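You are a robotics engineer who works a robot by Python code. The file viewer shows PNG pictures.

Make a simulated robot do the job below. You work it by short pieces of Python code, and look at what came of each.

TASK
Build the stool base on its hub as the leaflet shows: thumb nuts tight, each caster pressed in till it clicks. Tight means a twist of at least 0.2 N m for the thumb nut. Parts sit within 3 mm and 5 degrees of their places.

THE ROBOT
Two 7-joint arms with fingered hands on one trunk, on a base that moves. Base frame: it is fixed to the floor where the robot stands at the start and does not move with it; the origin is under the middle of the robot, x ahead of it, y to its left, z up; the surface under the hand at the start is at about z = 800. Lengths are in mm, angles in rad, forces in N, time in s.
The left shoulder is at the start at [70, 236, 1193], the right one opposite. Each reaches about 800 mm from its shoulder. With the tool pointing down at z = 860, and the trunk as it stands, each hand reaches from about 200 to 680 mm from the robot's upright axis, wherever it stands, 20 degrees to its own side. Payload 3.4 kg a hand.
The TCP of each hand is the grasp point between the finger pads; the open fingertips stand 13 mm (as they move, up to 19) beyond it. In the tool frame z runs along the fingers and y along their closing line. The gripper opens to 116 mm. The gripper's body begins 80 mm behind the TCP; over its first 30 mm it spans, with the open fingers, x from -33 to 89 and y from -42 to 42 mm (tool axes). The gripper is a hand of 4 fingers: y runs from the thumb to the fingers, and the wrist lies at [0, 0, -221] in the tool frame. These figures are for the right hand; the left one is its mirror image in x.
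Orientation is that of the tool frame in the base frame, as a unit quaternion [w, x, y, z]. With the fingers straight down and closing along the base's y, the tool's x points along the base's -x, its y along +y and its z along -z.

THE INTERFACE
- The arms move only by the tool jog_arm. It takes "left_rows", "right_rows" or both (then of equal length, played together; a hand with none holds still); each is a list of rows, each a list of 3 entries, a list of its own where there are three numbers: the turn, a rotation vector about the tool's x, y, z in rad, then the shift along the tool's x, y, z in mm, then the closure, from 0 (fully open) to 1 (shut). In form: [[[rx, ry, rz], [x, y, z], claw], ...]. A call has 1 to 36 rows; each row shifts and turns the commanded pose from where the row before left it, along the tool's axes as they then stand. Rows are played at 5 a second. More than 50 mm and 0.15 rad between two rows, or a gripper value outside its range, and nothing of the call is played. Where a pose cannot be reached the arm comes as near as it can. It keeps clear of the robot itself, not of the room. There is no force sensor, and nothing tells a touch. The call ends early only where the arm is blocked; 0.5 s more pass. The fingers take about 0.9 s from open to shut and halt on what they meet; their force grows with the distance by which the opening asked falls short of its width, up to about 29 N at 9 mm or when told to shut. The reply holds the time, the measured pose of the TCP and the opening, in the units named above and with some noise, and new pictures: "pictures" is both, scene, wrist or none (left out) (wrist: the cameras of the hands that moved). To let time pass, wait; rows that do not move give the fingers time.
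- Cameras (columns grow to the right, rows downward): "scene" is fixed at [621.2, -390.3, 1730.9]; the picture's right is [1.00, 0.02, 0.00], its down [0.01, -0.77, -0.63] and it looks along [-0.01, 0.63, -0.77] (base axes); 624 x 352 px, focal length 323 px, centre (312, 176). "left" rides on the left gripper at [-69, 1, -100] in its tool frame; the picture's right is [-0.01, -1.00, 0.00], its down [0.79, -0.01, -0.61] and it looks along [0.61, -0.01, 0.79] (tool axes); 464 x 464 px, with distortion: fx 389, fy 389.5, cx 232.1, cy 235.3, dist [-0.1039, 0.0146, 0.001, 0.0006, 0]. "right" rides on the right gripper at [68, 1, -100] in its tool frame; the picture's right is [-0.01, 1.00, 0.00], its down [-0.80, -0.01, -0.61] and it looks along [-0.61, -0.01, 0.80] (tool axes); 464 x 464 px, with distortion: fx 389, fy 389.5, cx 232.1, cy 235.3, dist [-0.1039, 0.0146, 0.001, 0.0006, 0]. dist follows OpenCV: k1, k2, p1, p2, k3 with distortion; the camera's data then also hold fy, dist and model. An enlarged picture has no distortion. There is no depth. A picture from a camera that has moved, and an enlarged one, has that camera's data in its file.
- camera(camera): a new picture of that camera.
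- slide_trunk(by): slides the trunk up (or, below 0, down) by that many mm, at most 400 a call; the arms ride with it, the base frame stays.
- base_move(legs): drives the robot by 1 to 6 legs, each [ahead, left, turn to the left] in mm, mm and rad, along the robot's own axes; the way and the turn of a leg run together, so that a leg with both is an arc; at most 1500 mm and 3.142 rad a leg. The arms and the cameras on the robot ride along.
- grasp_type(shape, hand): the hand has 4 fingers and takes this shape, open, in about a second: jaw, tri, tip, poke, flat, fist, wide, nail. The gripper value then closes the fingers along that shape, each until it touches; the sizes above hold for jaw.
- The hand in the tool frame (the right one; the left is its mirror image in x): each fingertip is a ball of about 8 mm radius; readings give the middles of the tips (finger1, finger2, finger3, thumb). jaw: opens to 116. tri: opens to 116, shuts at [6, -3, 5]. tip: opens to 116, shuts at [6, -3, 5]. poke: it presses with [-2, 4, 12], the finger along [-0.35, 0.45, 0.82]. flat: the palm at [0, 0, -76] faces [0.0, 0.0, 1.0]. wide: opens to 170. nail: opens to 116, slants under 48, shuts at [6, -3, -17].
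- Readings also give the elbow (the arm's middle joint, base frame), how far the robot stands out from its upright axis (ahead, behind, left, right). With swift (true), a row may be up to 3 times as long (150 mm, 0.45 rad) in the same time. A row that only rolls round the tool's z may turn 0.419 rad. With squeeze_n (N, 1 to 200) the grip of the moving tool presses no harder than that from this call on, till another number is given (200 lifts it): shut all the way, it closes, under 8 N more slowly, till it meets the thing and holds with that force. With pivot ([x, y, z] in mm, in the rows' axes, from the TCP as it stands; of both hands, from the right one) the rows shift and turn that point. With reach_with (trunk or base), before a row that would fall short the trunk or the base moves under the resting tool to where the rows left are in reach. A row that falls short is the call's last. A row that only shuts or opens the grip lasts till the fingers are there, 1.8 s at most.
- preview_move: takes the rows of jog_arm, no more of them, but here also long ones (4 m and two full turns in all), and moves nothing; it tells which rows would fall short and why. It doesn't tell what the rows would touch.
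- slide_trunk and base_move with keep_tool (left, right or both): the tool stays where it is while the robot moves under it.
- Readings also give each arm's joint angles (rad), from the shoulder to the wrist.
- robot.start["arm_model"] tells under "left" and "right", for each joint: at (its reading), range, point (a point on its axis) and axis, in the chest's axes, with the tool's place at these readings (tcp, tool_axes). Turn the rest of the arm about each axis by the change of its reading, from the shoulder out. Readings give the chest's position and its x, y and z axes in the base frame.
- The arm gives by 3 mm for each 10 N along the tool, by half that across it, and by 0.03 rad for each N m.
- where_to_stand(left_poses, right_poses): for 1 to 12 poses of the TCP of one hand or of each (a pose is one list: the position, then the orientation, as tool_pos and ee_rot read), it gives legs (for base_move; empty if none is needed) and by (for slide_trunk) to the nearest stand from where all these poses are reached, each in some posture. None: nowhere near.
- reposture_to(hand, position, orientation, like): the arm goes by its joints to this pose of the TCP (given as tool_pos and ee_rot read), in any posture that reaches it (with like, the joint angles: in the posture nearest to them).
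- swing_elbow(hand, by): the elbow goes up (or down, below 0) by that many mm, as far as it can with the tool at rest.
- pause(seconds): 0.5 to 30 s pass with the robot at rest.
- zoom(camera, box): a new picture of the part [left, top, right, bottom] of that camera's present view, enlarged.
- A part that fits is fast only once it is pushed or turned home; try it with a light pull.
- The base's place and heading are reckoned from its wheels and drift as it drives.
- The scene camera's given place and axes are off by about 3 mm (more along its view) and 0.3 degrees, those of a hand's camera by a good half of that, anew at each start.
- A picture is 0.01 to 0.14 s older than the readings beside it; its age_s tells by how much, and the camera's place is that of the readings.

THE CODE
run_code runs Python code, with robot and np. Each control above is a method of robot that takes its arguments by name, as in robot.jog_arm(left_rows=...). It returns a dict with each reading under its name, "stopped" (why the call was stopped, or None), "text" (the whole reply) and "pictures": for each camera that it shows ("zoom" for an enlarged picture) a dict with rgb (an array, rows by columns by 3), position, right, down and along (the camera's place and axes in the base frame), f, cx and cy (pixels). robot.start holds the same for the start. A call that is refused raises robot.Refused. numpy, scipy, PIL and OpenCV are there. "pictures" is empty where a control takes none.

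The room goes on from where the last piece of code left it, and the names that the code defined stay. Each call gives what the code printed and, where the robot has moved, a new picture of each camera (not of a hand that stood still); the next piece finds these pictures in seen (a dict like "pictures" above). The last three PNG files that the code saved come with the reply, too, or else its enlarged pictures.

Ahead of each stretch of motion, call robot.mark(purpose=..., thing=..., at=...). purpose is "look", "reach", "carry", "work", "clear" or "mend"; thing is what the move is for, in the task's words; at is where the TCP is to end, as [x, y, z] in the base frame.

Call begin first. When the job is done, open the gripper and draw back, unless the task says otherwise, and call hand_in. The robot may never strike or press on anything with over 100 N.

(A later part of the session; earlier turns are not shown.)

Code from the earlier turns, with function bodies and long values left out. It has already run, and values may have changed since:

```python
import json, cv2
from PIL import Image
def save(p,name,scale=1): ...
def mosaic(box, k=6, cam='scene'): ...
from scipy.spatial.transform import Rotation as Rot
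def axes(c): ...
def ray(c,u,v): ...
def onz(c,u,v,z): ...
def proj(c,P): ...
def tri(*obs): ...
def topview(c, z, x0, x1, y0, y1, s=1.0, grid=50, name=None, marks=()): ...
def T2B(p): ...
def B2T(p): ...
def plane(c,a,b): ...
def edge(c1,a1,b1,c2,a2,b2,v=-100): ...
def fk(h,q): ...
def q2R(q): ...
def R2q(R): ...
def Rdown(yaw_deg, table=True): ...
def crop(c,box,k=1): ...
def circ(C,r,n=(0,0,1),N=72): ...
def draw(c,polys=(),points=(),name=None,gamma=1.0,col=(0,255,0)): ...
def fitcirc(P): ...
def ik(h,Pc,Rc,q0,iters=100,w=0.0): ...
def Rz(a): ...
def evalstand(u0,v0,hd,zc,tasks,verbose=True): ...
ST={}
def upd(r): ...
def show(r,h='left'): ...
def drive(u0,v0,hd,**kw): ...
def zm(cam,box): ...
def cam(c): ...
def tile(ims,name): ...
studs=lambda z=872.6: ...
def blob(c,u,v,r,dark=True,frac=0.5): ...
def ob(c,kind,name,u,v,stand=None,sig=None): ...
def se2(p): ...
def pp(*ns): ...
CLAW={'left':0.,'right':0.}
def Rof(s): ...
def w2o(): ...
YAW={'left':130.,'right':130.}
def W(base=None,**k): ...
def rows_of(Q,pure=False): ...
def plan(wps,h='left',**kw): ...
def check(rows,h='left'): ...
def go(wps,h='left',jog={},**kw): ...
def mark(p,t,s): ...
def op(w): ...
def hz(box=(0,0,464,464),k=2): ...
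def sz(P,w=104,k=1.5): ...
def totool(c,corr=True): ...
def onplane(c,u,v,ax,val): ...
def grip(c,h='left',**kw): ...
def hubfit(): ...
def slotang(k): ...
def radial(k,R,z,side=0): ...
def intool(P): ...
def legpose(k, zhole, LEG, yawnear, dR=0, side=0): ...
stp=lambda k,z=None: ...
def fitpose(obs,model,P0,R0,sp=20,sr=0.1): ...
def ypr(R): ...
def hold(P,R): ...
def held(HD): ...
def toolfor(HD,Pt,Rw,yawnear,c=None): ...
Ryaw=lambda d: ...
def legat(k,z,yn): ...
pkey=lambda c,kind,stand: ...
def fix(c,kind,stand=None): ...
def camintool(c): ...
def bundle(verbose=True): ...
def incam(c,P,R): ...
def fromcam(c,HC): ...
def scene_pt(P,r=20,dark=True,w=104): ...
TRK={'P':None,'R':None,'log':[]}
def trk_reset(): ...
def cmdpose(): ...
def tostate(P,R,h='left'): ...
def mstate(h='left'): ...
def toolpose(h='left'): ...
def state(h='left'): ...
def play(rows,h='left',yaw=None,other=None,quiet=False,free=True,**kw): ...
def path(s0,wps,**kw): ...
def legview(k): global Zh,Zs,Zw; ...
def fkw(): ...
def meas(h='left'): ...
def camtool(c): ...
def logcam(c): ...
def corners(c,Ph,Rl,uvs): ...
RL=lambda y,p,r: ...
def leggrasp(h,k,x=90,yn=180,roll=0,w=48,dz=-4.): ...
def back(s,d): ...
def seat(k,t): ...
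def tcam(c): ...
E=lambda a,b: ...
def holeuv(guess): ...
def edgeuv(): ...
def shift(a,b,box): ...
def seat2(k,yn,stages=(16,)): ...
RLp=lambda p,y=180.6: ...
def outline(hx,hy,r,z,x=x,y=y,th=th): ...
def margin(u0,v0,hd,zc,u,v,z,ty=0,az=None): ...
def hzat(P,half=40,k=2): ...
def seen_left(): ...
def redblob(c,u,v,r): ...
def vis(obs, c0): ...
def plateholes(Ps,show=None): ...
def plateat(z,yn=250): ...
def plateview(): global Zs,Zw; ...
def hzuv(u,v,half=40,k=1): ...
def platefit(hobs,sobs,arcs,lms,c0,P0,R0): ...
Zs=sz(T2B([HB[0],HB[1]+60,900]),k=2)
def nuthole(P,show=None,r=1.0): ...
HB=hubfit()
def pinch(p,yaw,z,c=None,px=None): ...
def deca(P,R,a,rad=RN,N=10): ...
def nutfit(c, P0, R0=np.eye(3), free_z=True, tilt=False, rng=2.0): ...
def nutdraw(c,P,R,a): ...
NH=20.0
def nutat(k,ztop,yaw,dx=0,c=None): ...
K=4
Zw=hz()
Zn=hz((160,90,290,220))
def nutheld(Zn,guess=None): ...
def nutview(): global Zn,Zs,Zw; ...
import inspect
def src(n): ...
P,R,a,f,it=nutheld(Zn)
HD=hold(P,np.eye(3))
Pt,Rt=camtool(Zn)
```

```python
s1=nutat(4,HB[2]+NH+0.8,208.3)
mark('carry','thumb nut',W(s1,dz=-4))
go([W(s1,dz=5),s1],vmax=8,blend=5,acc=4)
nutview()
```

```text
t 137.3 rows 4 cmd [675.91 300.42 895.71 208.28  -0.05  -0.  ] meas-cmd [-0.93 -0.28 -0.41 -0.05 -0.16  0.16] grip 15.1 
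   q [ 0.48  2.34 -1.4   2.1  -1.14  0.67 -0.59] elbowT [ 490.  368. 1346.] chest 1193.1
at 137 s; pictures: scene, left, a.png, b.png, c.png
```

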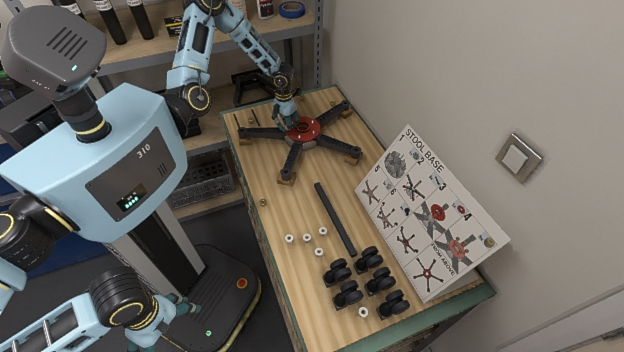

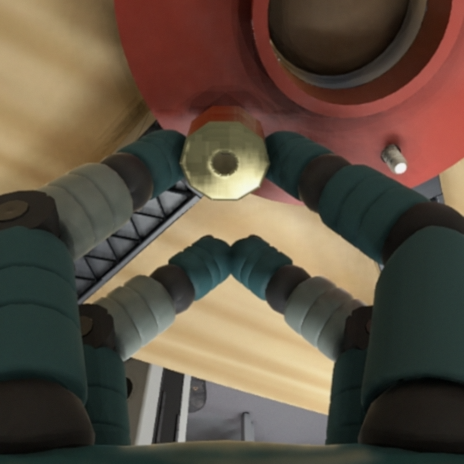

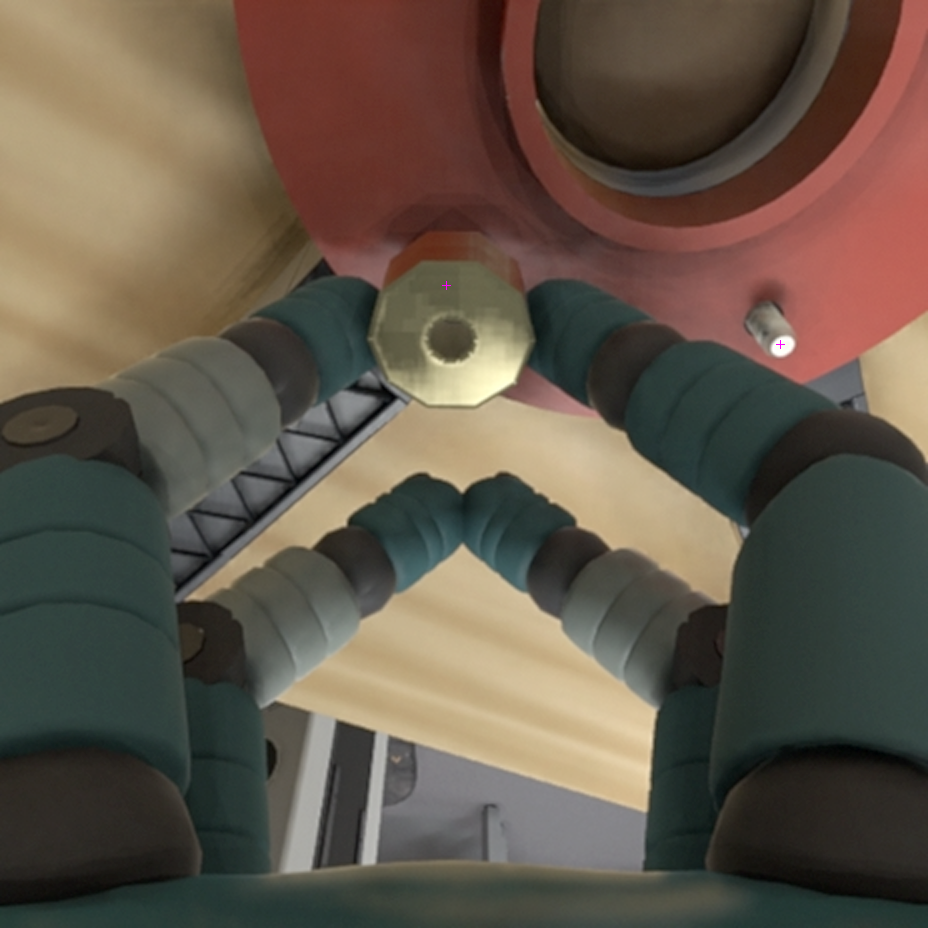

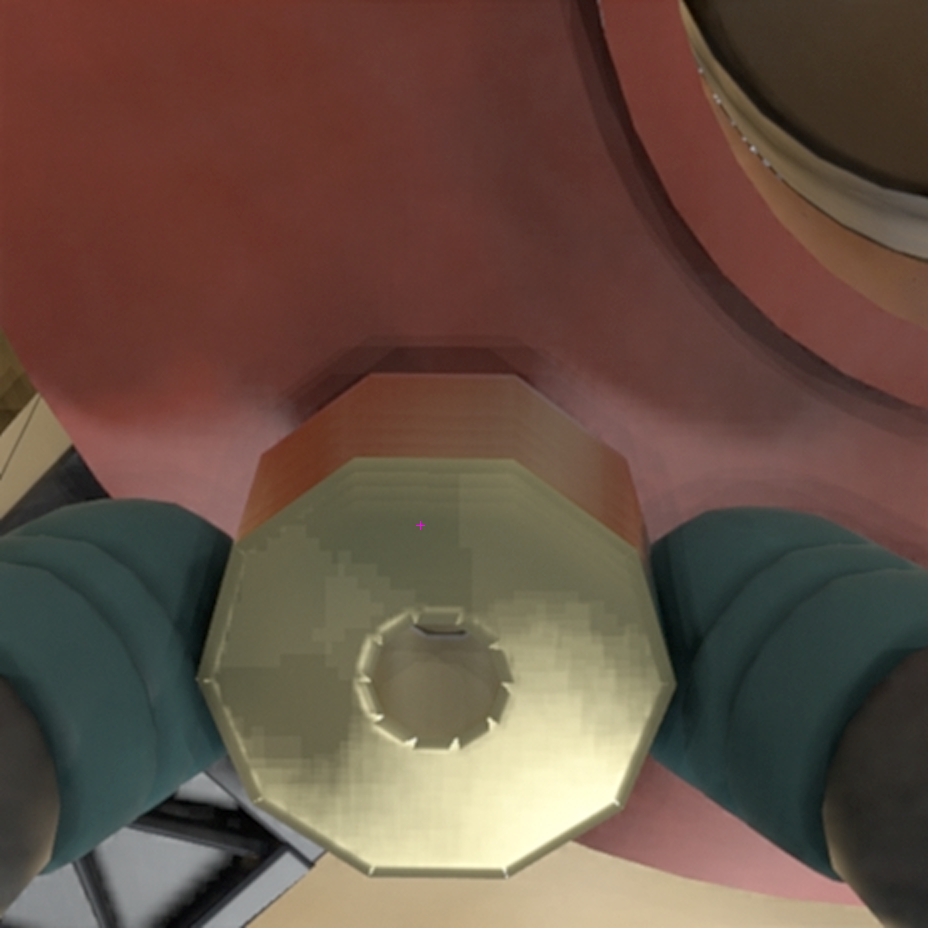

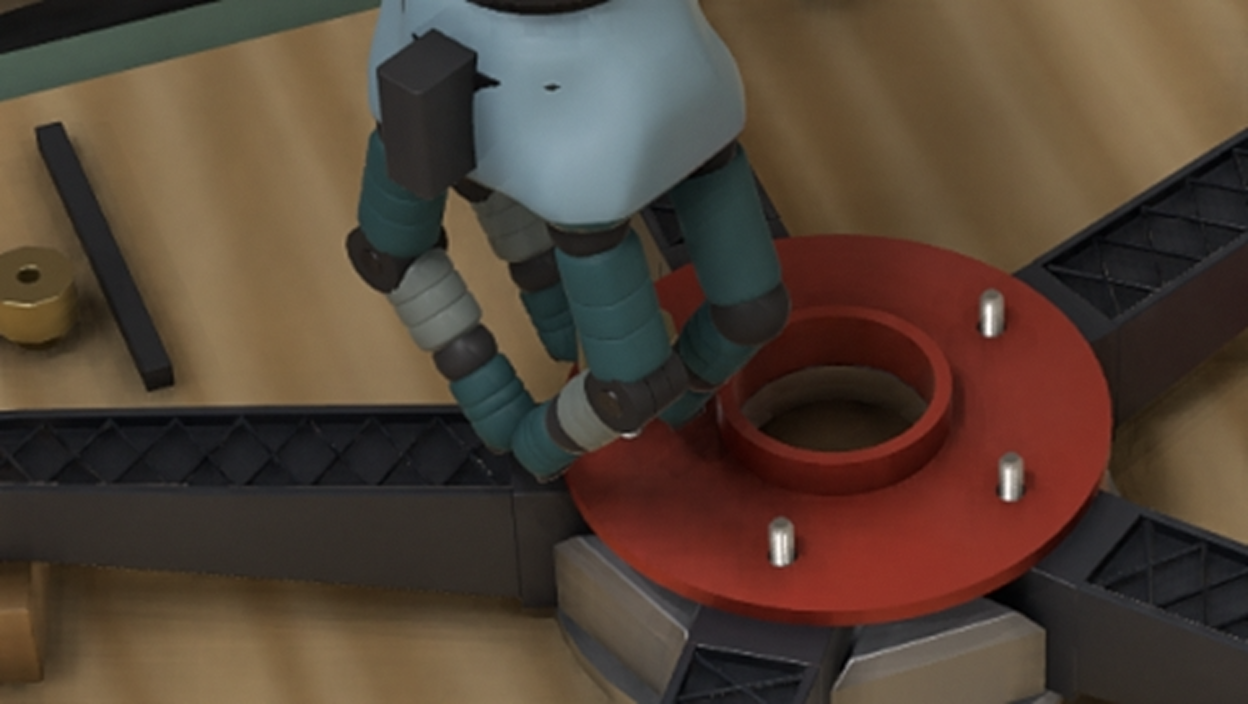

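```python
print(vis([(Zw,stp(3),783,345)],Zw))
P,R,a,f,it=nutheld(Zn); print(B2T(P),a,it, 'err',B2T(P)[:2]-radial(4,HB[4],0)[:2])
print(held(HD)[0], B2T(held(HD)[0]))
```

```text
vis corr [-0.48 -0.2   0.17] [ 0.09 -0.28 -0.09] resid [0.1]
[675.71 300.13 894.43 208.28  -0.11   0.16   0.9 ]
[692.48 311.14 895.24] 10.28989260589237 [-19.99   1.74  -0.86] err [-0.27 -0.89]
[514.76 558.72 897.75] [692.7  311.97 897.75]
at 137 s; pictures: none, as the robot has not moved
```

```python
Zn0=Zn
go([W(dv=0.6,du=0.1,dz=-0.5),W(dv=0.6,du=0.1,dz=-3.5)],vmax=2,blend=1,acc=2)
nutview(); print(ST['left_fingertips'])
```

```text
t 138.0 rows 2 cmd [676.1  300.95 892.11 208.28  -0.05   0.01] meas-cmd [ 0.7  -0.61 -1.21 -0.05 -0.    0.09] grip 15.1 
   q [ 0.47  2.33 -1.4   2.1  -1.15  0.66 -0.59] elbowT [ 491.  369. 1345.] chest 1193.1
[[-18.6, 18.2, 5.7], [18.7, 6.3, 0.4], [18.8, -7.5, 0.7], [-17.8, -16.1, 5.1]]
at 138 s; pictures: scene, left, a.png, b.png, c.png
```

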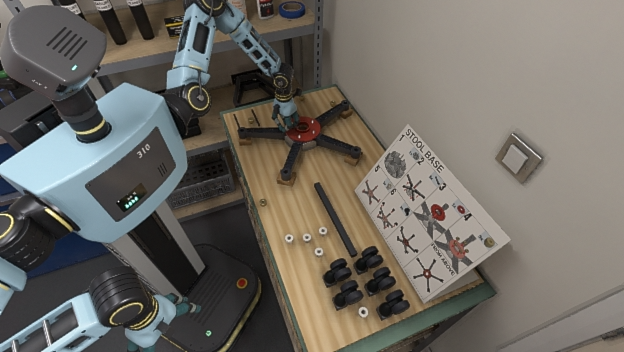

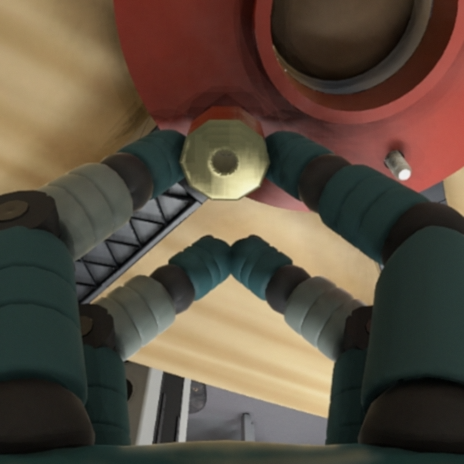

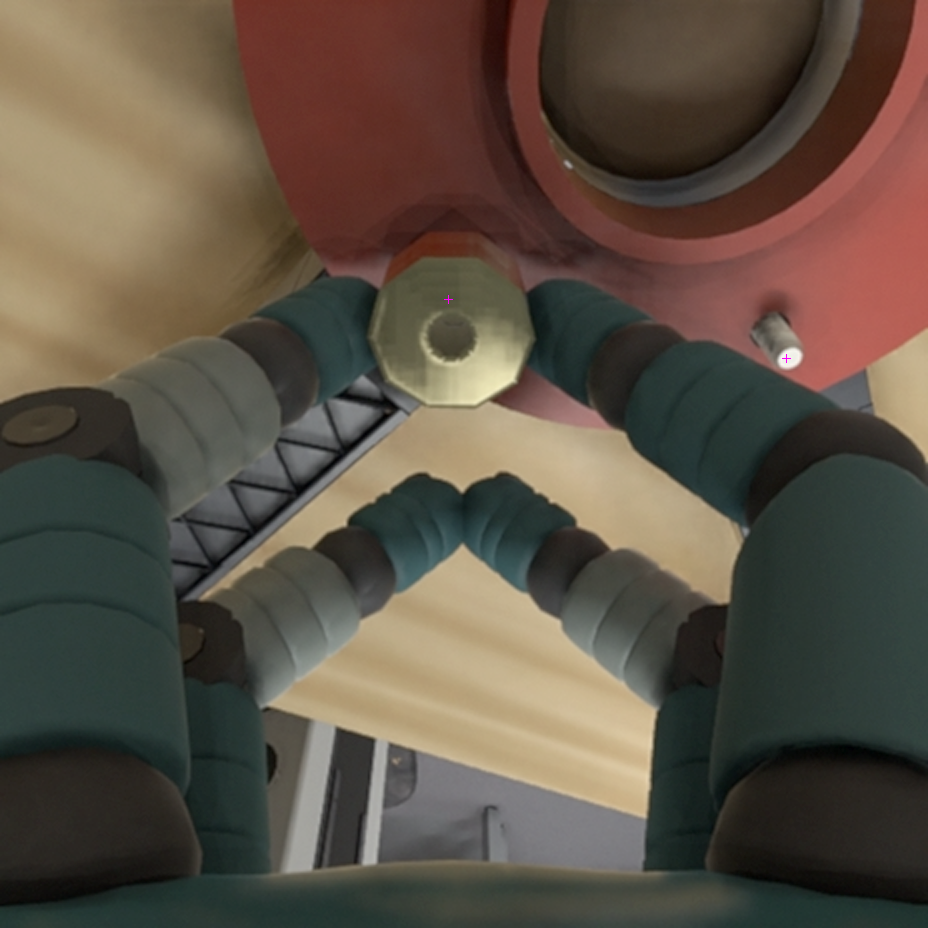

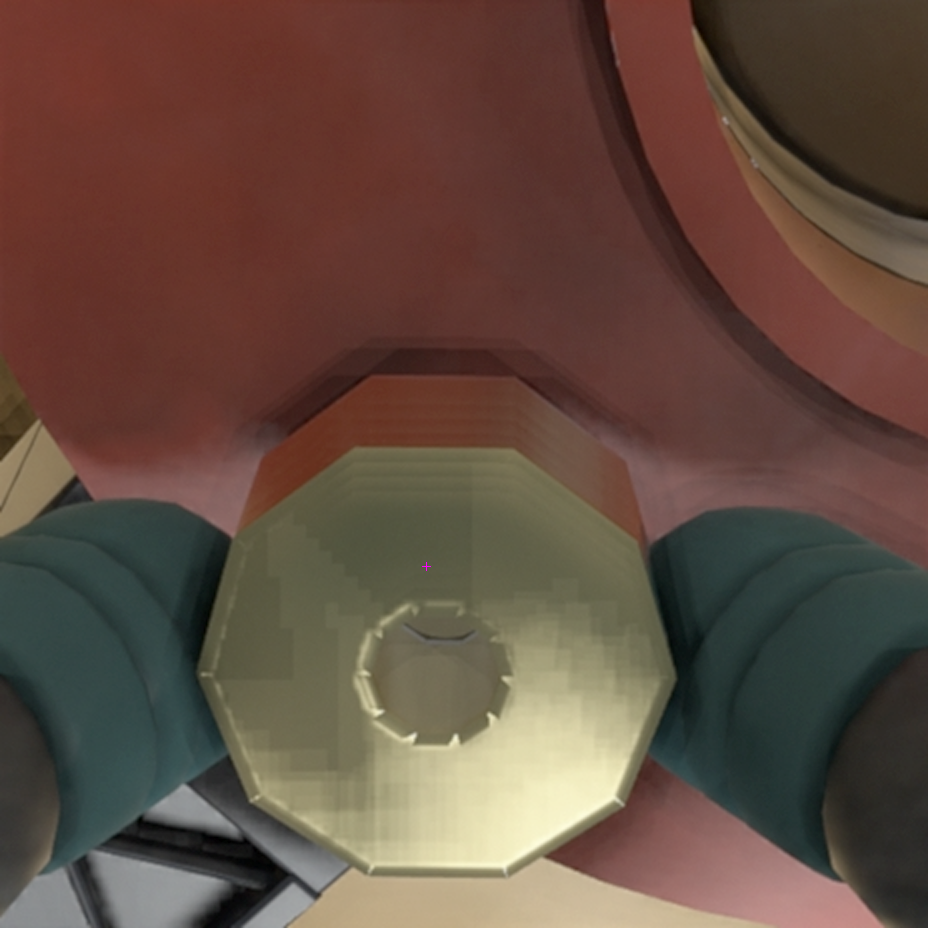

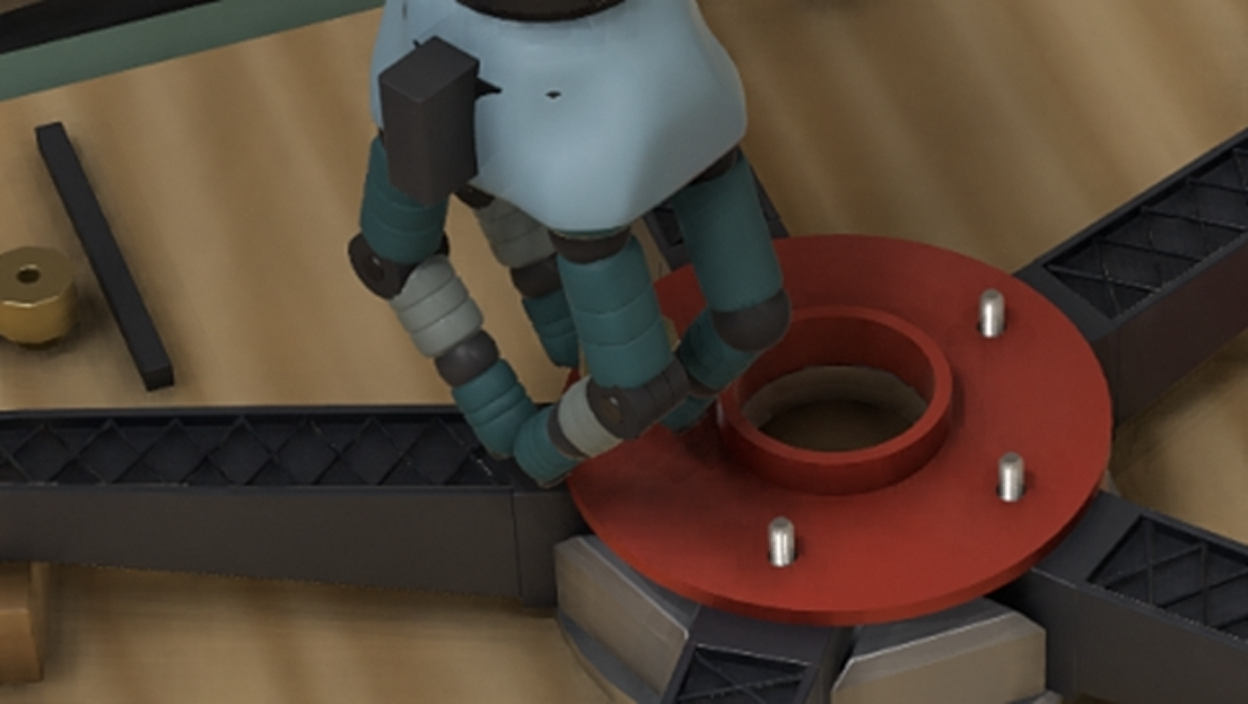

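```python
print(vis([(Zw,stp(3),790,357)],Zw))
f=fix(Zn,'left'); Pt,Rt=camtool(Zn)
P,R,a=nutfit(f,Pt+Rt@np.array([-20.5,1.7,-1.6]),tilt=True,free_z=False)
print(B2T(P),a,Rt.T@(P-Pt),'axis in tool',Rt.T@R[:,2],'err',Rt.T@(P-stp(4)))
Image.fromarray(nutdraw(f,P,R,a)).save('a.png')
```

```text
vis corr [-0.56  0.15  0.27] [-0.1  -0.34 -0.01] resid [0.1]
[676.3  301.06 891.54 208.22  -0.06   0.14   0.9 ]
[693.72 312.29 893.09] 9.977936141542205 [-20.65   1.66  -1.6 ] axis in tool [-0.01  0.   -1.  ] err [ -0.94  -0.2  -16.04]
at 138 s; pictures: a.png
```

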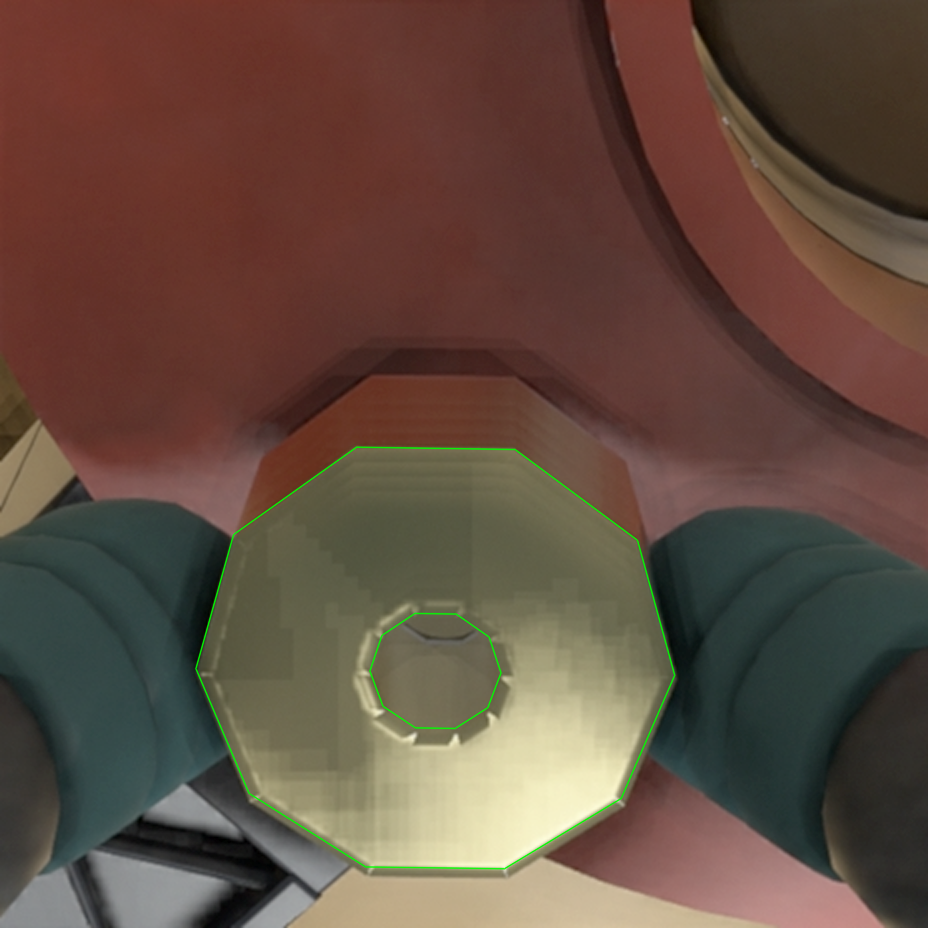

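```python
def tx_(s,dx=0,dy=0,dz=0):
    s=np.array(s,float); s[:3]+=B2T(Rof(s)@np.array([dx,dy,dz])); return s
go([tx_(state(),0.7,0.1,3.0)],vmax=2,acc=2,jog=dict(free=False))
def nutview(scene=False):
    global Zw,Zn,Zs
    Zw=hz(); draw(fix(Zw,'left'),points=[stp(k) for k in range(1,6)],name='a.png',gamma=0.8)
    Zn=hzuv(230,145,70,2); draw(fix(Zn,'left'),points=[stp(K)],name='b.png',gamma=0.8)
    if scene: Zs=sz(stp(K,890),k=2,w=80); save(Zs,'c.png')
nutview(); print(ST['left_fingertips'])
```

```text
t 138.9 rows 2 cmd [675.44 300.71 889.11 208.28  -0.05   0.01] meas-cmd [ 0.19  1.22 -0.81 -0.05 -0.26  0.09] grip 14.5 
   q [ 0.47  2.33 -1.4   2.1  -1.15  0.65 -0.59] elbowT [ 493.  371. 1347.] chest 1193.1
[[-18.6, 18.2, 5.7], [18.7, 6.3, 0.4], [18.8, -7.5, 0.7], [-18.2, -16.8, 4.8]]
at 139 s; pictures: scene, a.png, b.png
```

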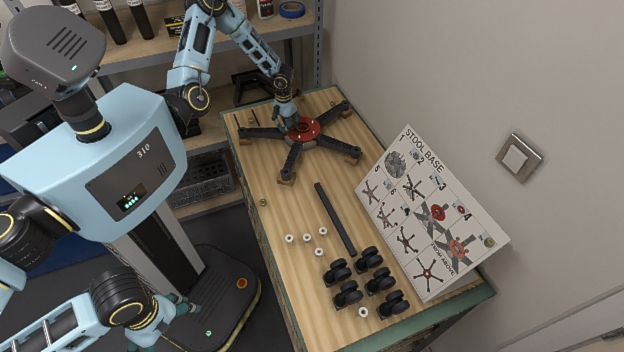

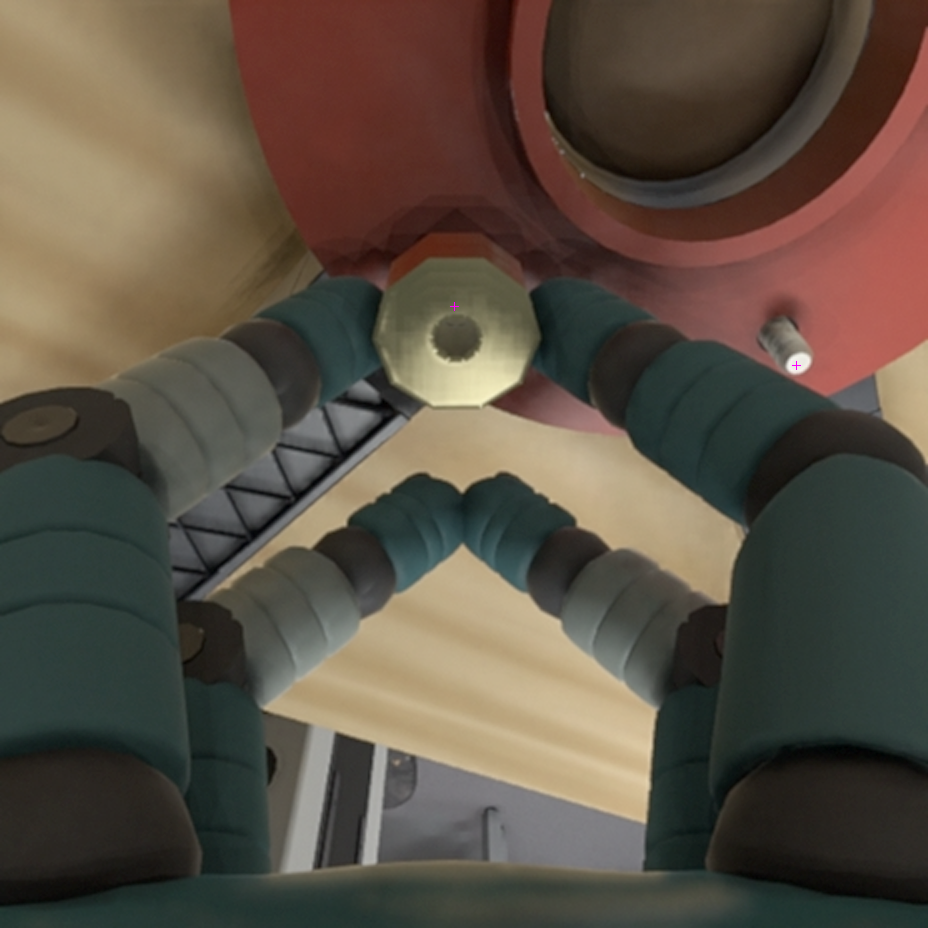

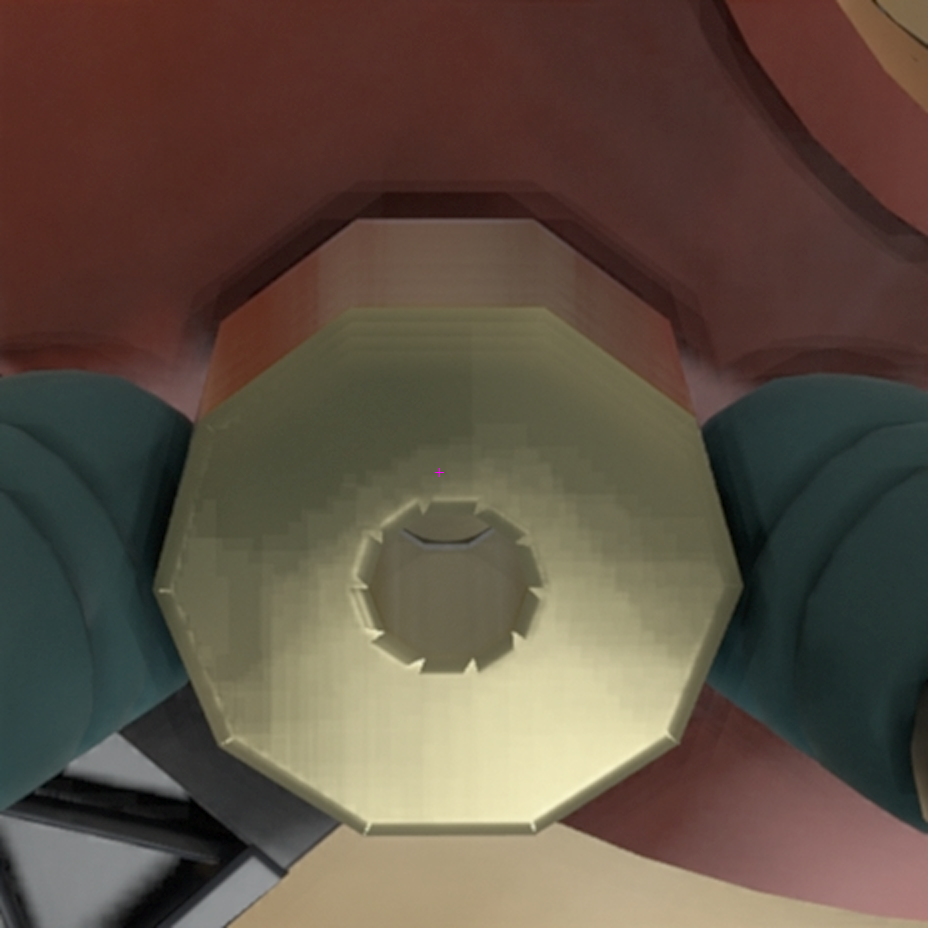

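```python
print(vis([(Zw,stp(3),798,363)],Zw))
f=fix(Zn,'left'); Pt,Rt=camtool(Zn)
P,R,a=nutfit(f,Pt+Rt@np.array([-20.5,1.0,-1.6]),tilt=False,free_z=True)
print(B2T(P),a,Rt.T@(P-Pt),'err',Rt.T@(P-stp(4)))
Image.fromarray(nutdraw(f,P,R,a)).save('a.png')
# nut top height assuming it is on the stud's axis
def nutz(c,u,v,k):
    o,d=ray(c,u,v); p=stp(k); t=((p-o)[:2]@d[:2])/(d[:2]@d[:2]); q=o+t*d; return q[2],np.linalg.norm((q-p)[:2])
print(nutz(f,448,585,4))
```

```text
vis corr [-0.2   0.32  0.14] [-0.17 -0.13  0.06] resid [0.1]
[676.07 301.7  889.69 208.22  -0.24   0.18   0.9 ]
[694.05 312.24 891.92] 10.925542417691037 [-20.82   0.8   -2.29] err [ -1.2   -0.36 -14.87]
(np.float64(889.525378278563), np.float64(0.4071527776487109))
at 139 s; pictures: a.png
```

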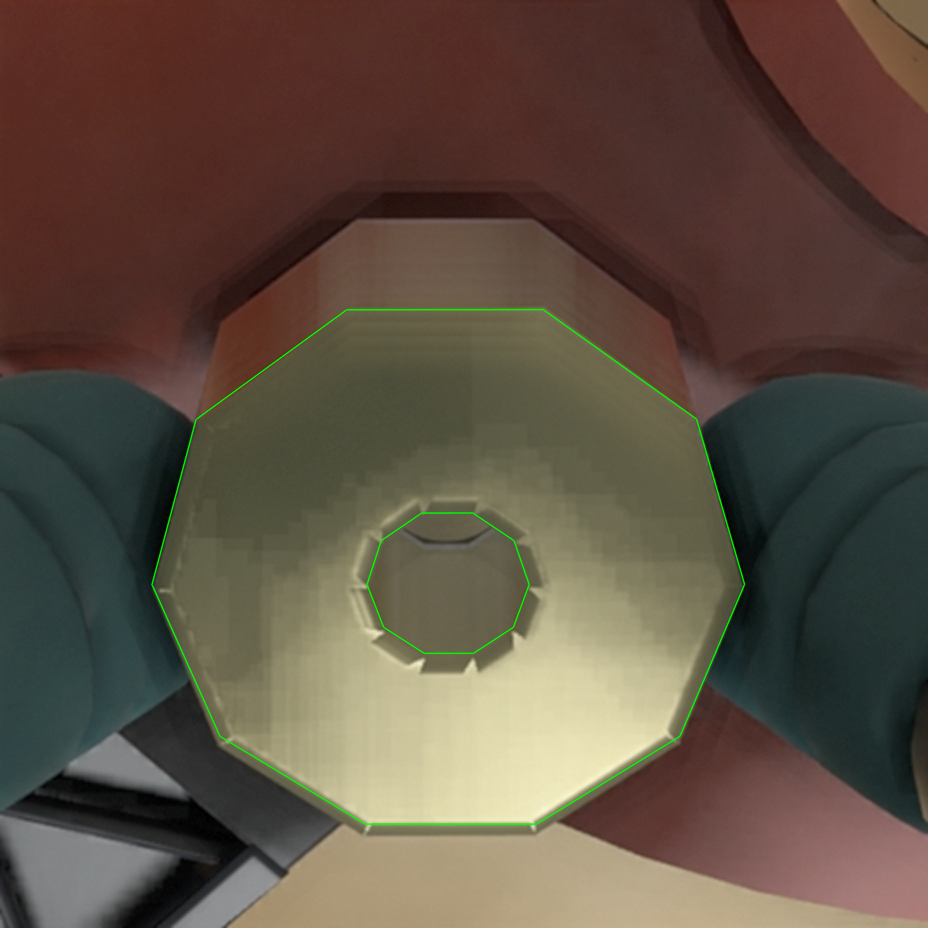

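```python
for kw in [dict(pivot=[-20,1,0]),{}]:
    try:
        print(robot.preview_move(left_rows=[[[0,0,0.3],[0,0,0],0.9]]*5,**kw)['text'][:600])
    except Exception as e: print('ERR',e)
print(Rof(W(dyaw=-10)).T@Rof(state()), Rot.from_matrix(Rof(state()).T@Rof(W(dyaw=-10))).as_rotvec())
```

```text
every row is in reach
left fingertips at the last pose, as now bent (base frame): [[523.0, 571.0, 883.0], [485.0, 583.0, 887.0], [478.0, 572.0, 887.0], [503.0, 543.0, 883.0]]
every row is in reach
left fingertips at the last pose, as now bent (base frame): [[529.0, 544.0, 883.0], [491.0, 556.0, 887.0], [483.0, 545.0, 887.0], [508.0, 516.0, 883.0]]
[[ 0.98  0.17  0.  ]
 [-0.17  0.98 -0.  ]
 [-0.    0.    1.  ]] [-0.   -0.    0.17]
at 139 s; pictures: scene
```

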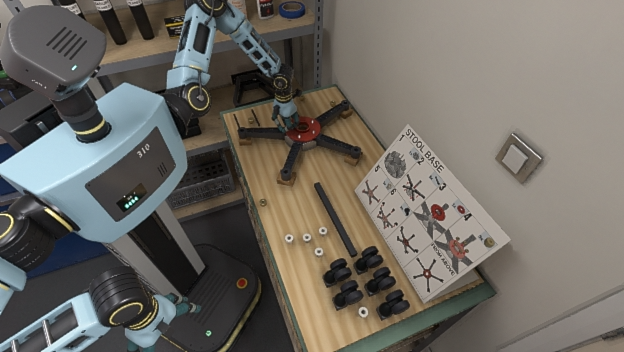

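```python
def rollrows(deg,c,top=0.26,acc=0.11):
    a=np.radians(abs(deg)); n=1
    while True:
        k=np.arange(n); v=np.minimum(top,np.minimum((k+1)*acc,(n-k)*acc))
        if v.sum()>=a: break
        n+=1
    cs=np.broadcast_to(c,(n,)) if np.ndim(c)==0 else np.interp(np.arange(n),np.linspace(0,n-1,len(c)),c)
    return [[[0,0,float(np.sign(deg)*x)],[0,0,0],float(cc)] for x,cc in zip(v*a/v.sum(),cs)]
def pplay(rows,piv,quiet=False,**kw):
    piv=np.array(piv,float)
    for i in range(0,len(rows),36):
        rr=rows[i:i+36]
        r=upd(robot.jog_arm(left_rows=rr,pivot=[float(x) for x in piv],pictures='none',**kw))
        for rv,dp,c in rr:
            p=TRK['P']+TRK['R']@(piv+np.array(dp)); TRK['R']=TRK['R']@Rot.from_rotvec(rv).as_matrix(); TRK['P']=p-TRK['R']@piv; YAW['left']-=np.degrees(rv[2])
        CLAW['left']=rr[-1][2]
        if r['stopped'] or 'short' in r['text']: print('!!',r['text']); raise RuntimeError('ended early')
    if not quiet: print('t',ST['t'],'rows',len(rows),'cmd',state()[:6],'meas-cmd',(mstate()-state())[:6],'\n   tips',ST['left_fingertips'],'q7',ST['left_joint angles'][6])
    return r
PIV=np.array([-20.0,1.5,0])
mark('work','thumb nut',pinch(radial(4,HB[4],0),116,889,px=-20))
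pplay(rollrows(92,op(12)),PIV)
nutview(True)
```

```text
Traceback (most recent call last):
  File "code97", line 22, in <module>
    pplay(rollrows(92,op(12)),PIV)
    ~~~~~^^^^^^^^^^^^^^^^^^^^^^^^^
  File "code97", line 13, in pplay
    r=upd(robot.jog_arm(left_rows=rr,pivot=[float(x) for x in piv],pictures='none',**kw))
          ~~~~~~~~~~~~~^^^^^^^^^^^^^^^^^^^^^^^^^^^^^^^^^^^^^^^^^^^^^^^^^^^^^^^^^^^^^^^^^
Refused: row 2 steps farther than a row can; nothing moved
at 139 s; pictures: scene
```

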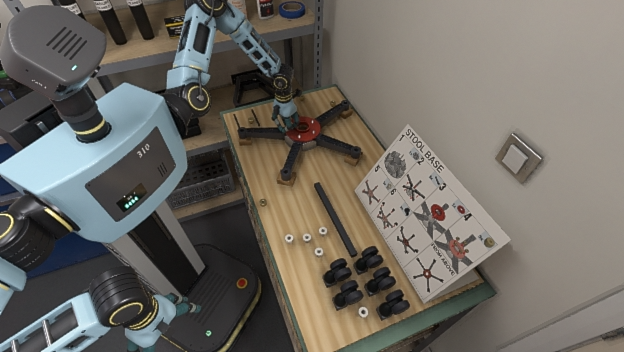

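```python
pplay(rollrows(92,op(12),top=0.149,acc=0.1),PIV)
nutview(True)
```

```text
t 142.0 rows 12 cmd [682.14 328.78 889.12 116.28   0.01   0.05] meas-cmd [ 0.59  0.24 -1.02 -0.09  0.35 -0.06] 
   tips [[-19.3, 18.1, 3.0], [18.7, 6.3, 0.4], [18.0, -7.0, 2.1], [-18.2, -16.8, 4.8]] q7 -2.239
at 142 s; pictures: scene, left, a.png, b.png, c.png
```

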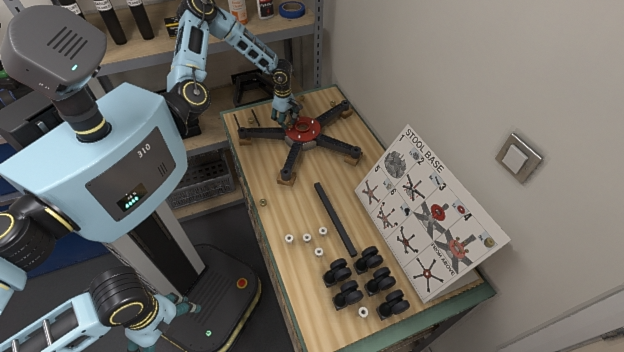

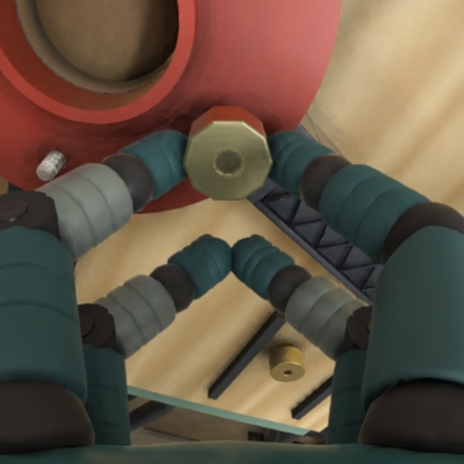

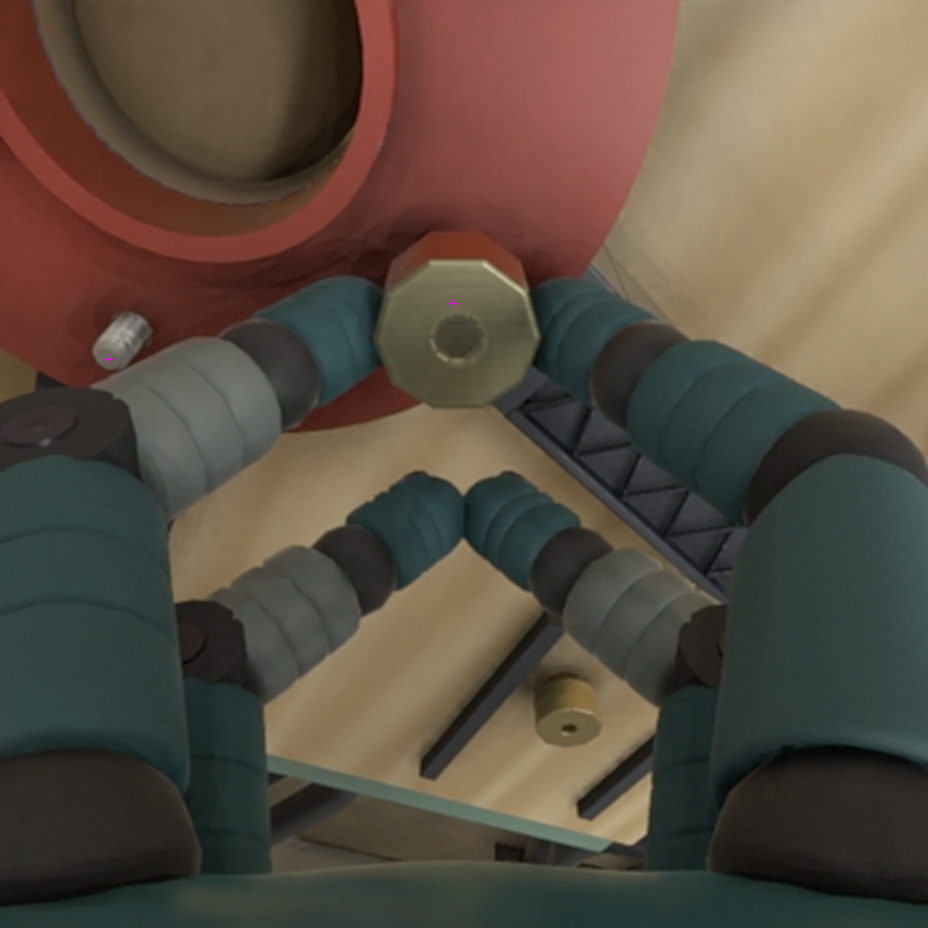

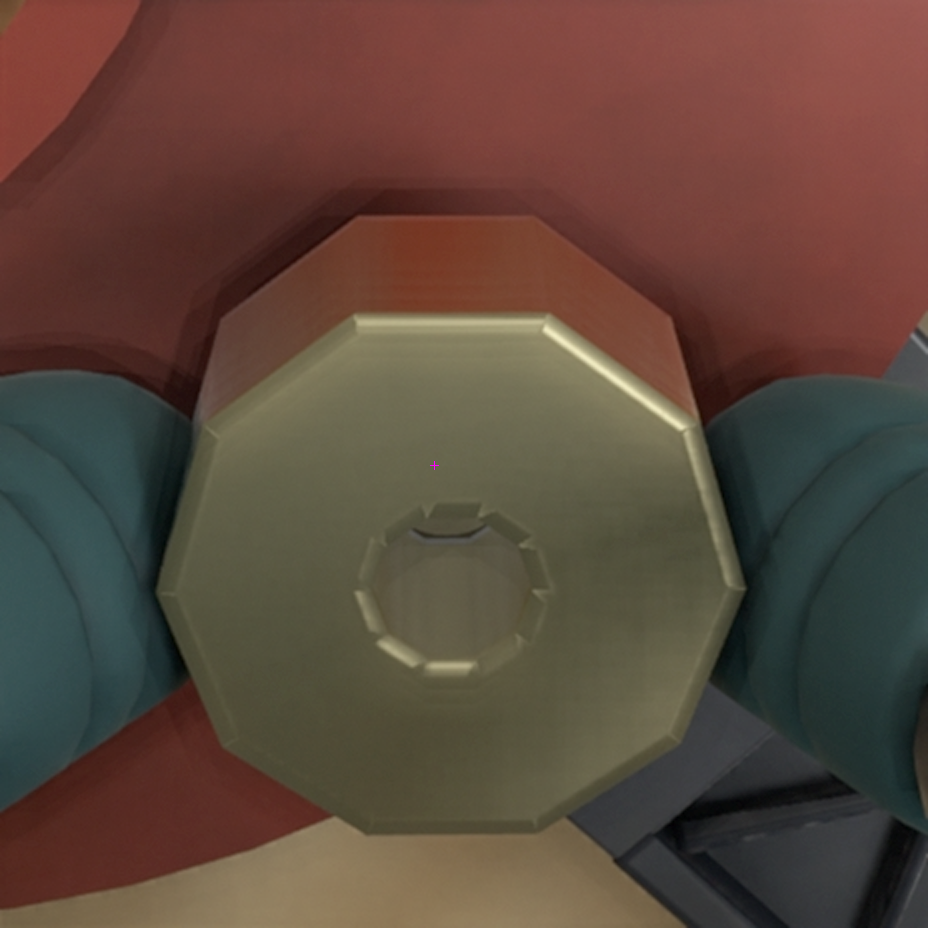

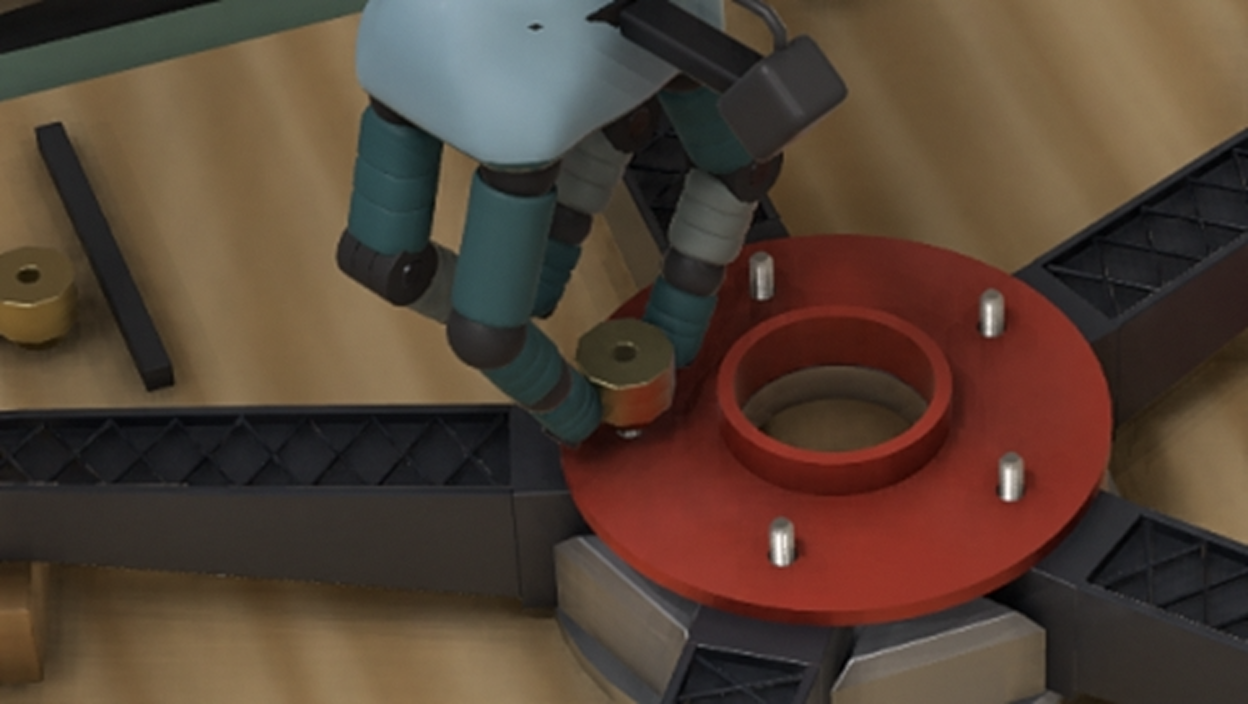

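```python
print(nutz(fix(Zs,'scene'),624,352,4))
print(vis([(Zw,stp(5),110,353)],Zw))
f=fix(Zn,'left'); print(nutz(f,453,590,4))
Pt,Rt=camtool(Zn)
P,R,a=nutfit(f,Pt+Rt@np.array([-20.5,1.0,-1.6]),tilt=False,free_z=True)
print(B2T(P),a,Rt.T@(P-Pt),'err',Rt.T@(P-stp(4)))
Z1=sz(stp(4,878),w=40,k=2); draw(fix(Z1,'scene'),points=[stp(4,z) for z in (864.7,870,890,891)],name='a.png',gamma=0.6)
```

```text
(np.float64(890.1538848254397), np.float64(0.18128817016564652))
  vis corr [-0.31  0.89 -0.01] [-0.42 -0.16 -0.23] resid [0.2]
[682.6  329.84 889.9  116.23   0.29   0.04   0.9 ]
(np.float64(892.0232567918885), np.float64(0.64928170208232))
[692.33 311.65 892.48] 27.016983637305316 [-20.62   0.68  -2.59] err [ -0.14  -0.62 -15.42]
at 142 s; pictures: a.png
```

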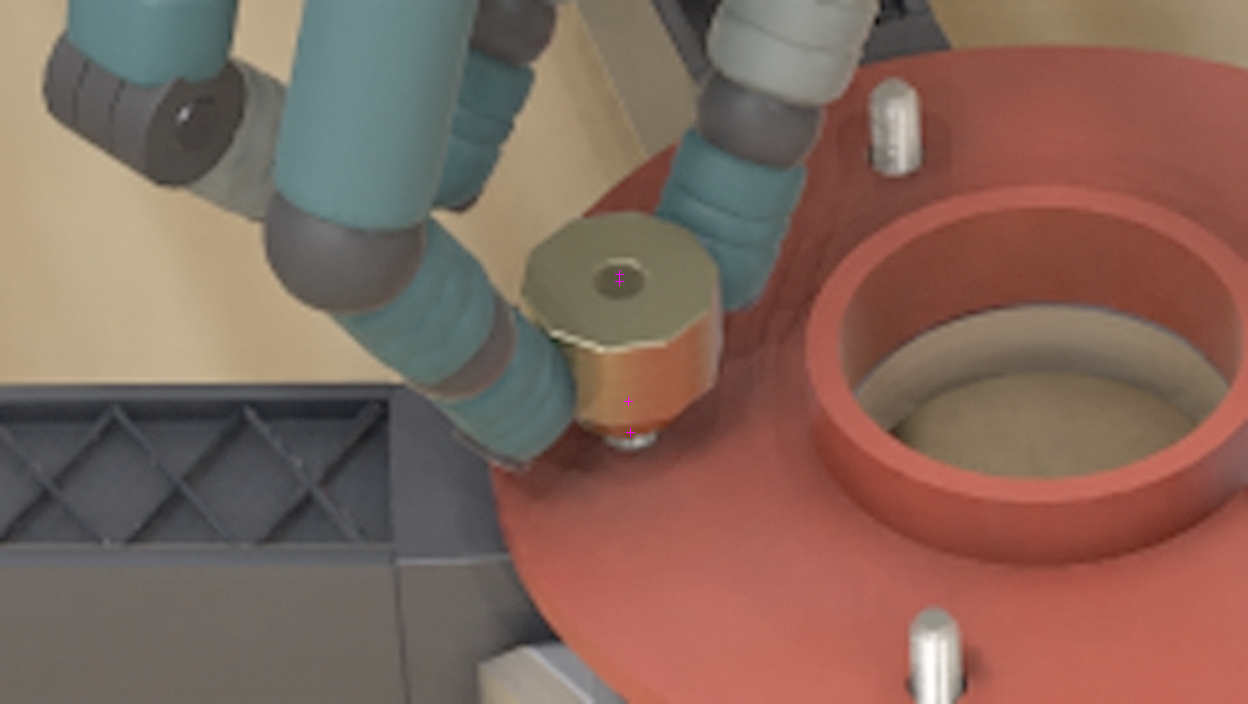

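```python
def nutscene(k,z0=889,show=None):
    c=sz(stp(k,880),w=40,k=2); f=fix(c,'scene'); u,v=blob(c,*proj(f,stp(k,z0)),45,frac=0.5)
    if show: 
        im=draw(f,gamma=0.7); cv2.drawMarker(im,(int(u),int(v)),(0,255,0),cv2.MARKER_CROSS,15,1); Image.fromarray(im).save(show)
    return np.round(nutz(f,u,v,k),2)
Z0=lambda c:[[0,0,0],[0,0,0],float(c)]
rr=lambda d,c:rollrows(d,c,top=0.149,acc=0.1)
print('held',nutscene(4,890))
pplay([Z0(op(32))],PIV)
print('open',nutscene(4,890,'a.png'))
pplay(rr(-92,op(32)),PIV)
Zb=hzuv(230,145,70,2); save(Zb,'b.png')
```

```text
held [889.71   0.06]
t 143.1 rows 1 cmd [682.14 328.78 889.12 116.28   0.01   0.05] meas-cmd [ 0.21  0.63 -0.42 -0.09  0.35 -0.06] 
   tips [[-19.2, 25.1, 4.3], [19.3, 21.8, 3.8], [18.6, -23.0, 4.2], [-17.4, -23.5, 4.7]] q7 -2.238
open [889.11   0.11]
t 146.0 rows 12 cmd [675.44 300.71 889.11 208.28  -0.05   0.01] meas-cmd [ 1.25 -1.4  -0.11  0.06  0.1   0.14] 
   tips [[-18.8, 24.2, 5.7], [18.8, 23.7, 3.8], [18.6, -23.0, 4.2], [-17.4, -23.5, 4.7]] q7 -0.576
at 146 s; pictures: scene, left, a.png, b.png
```

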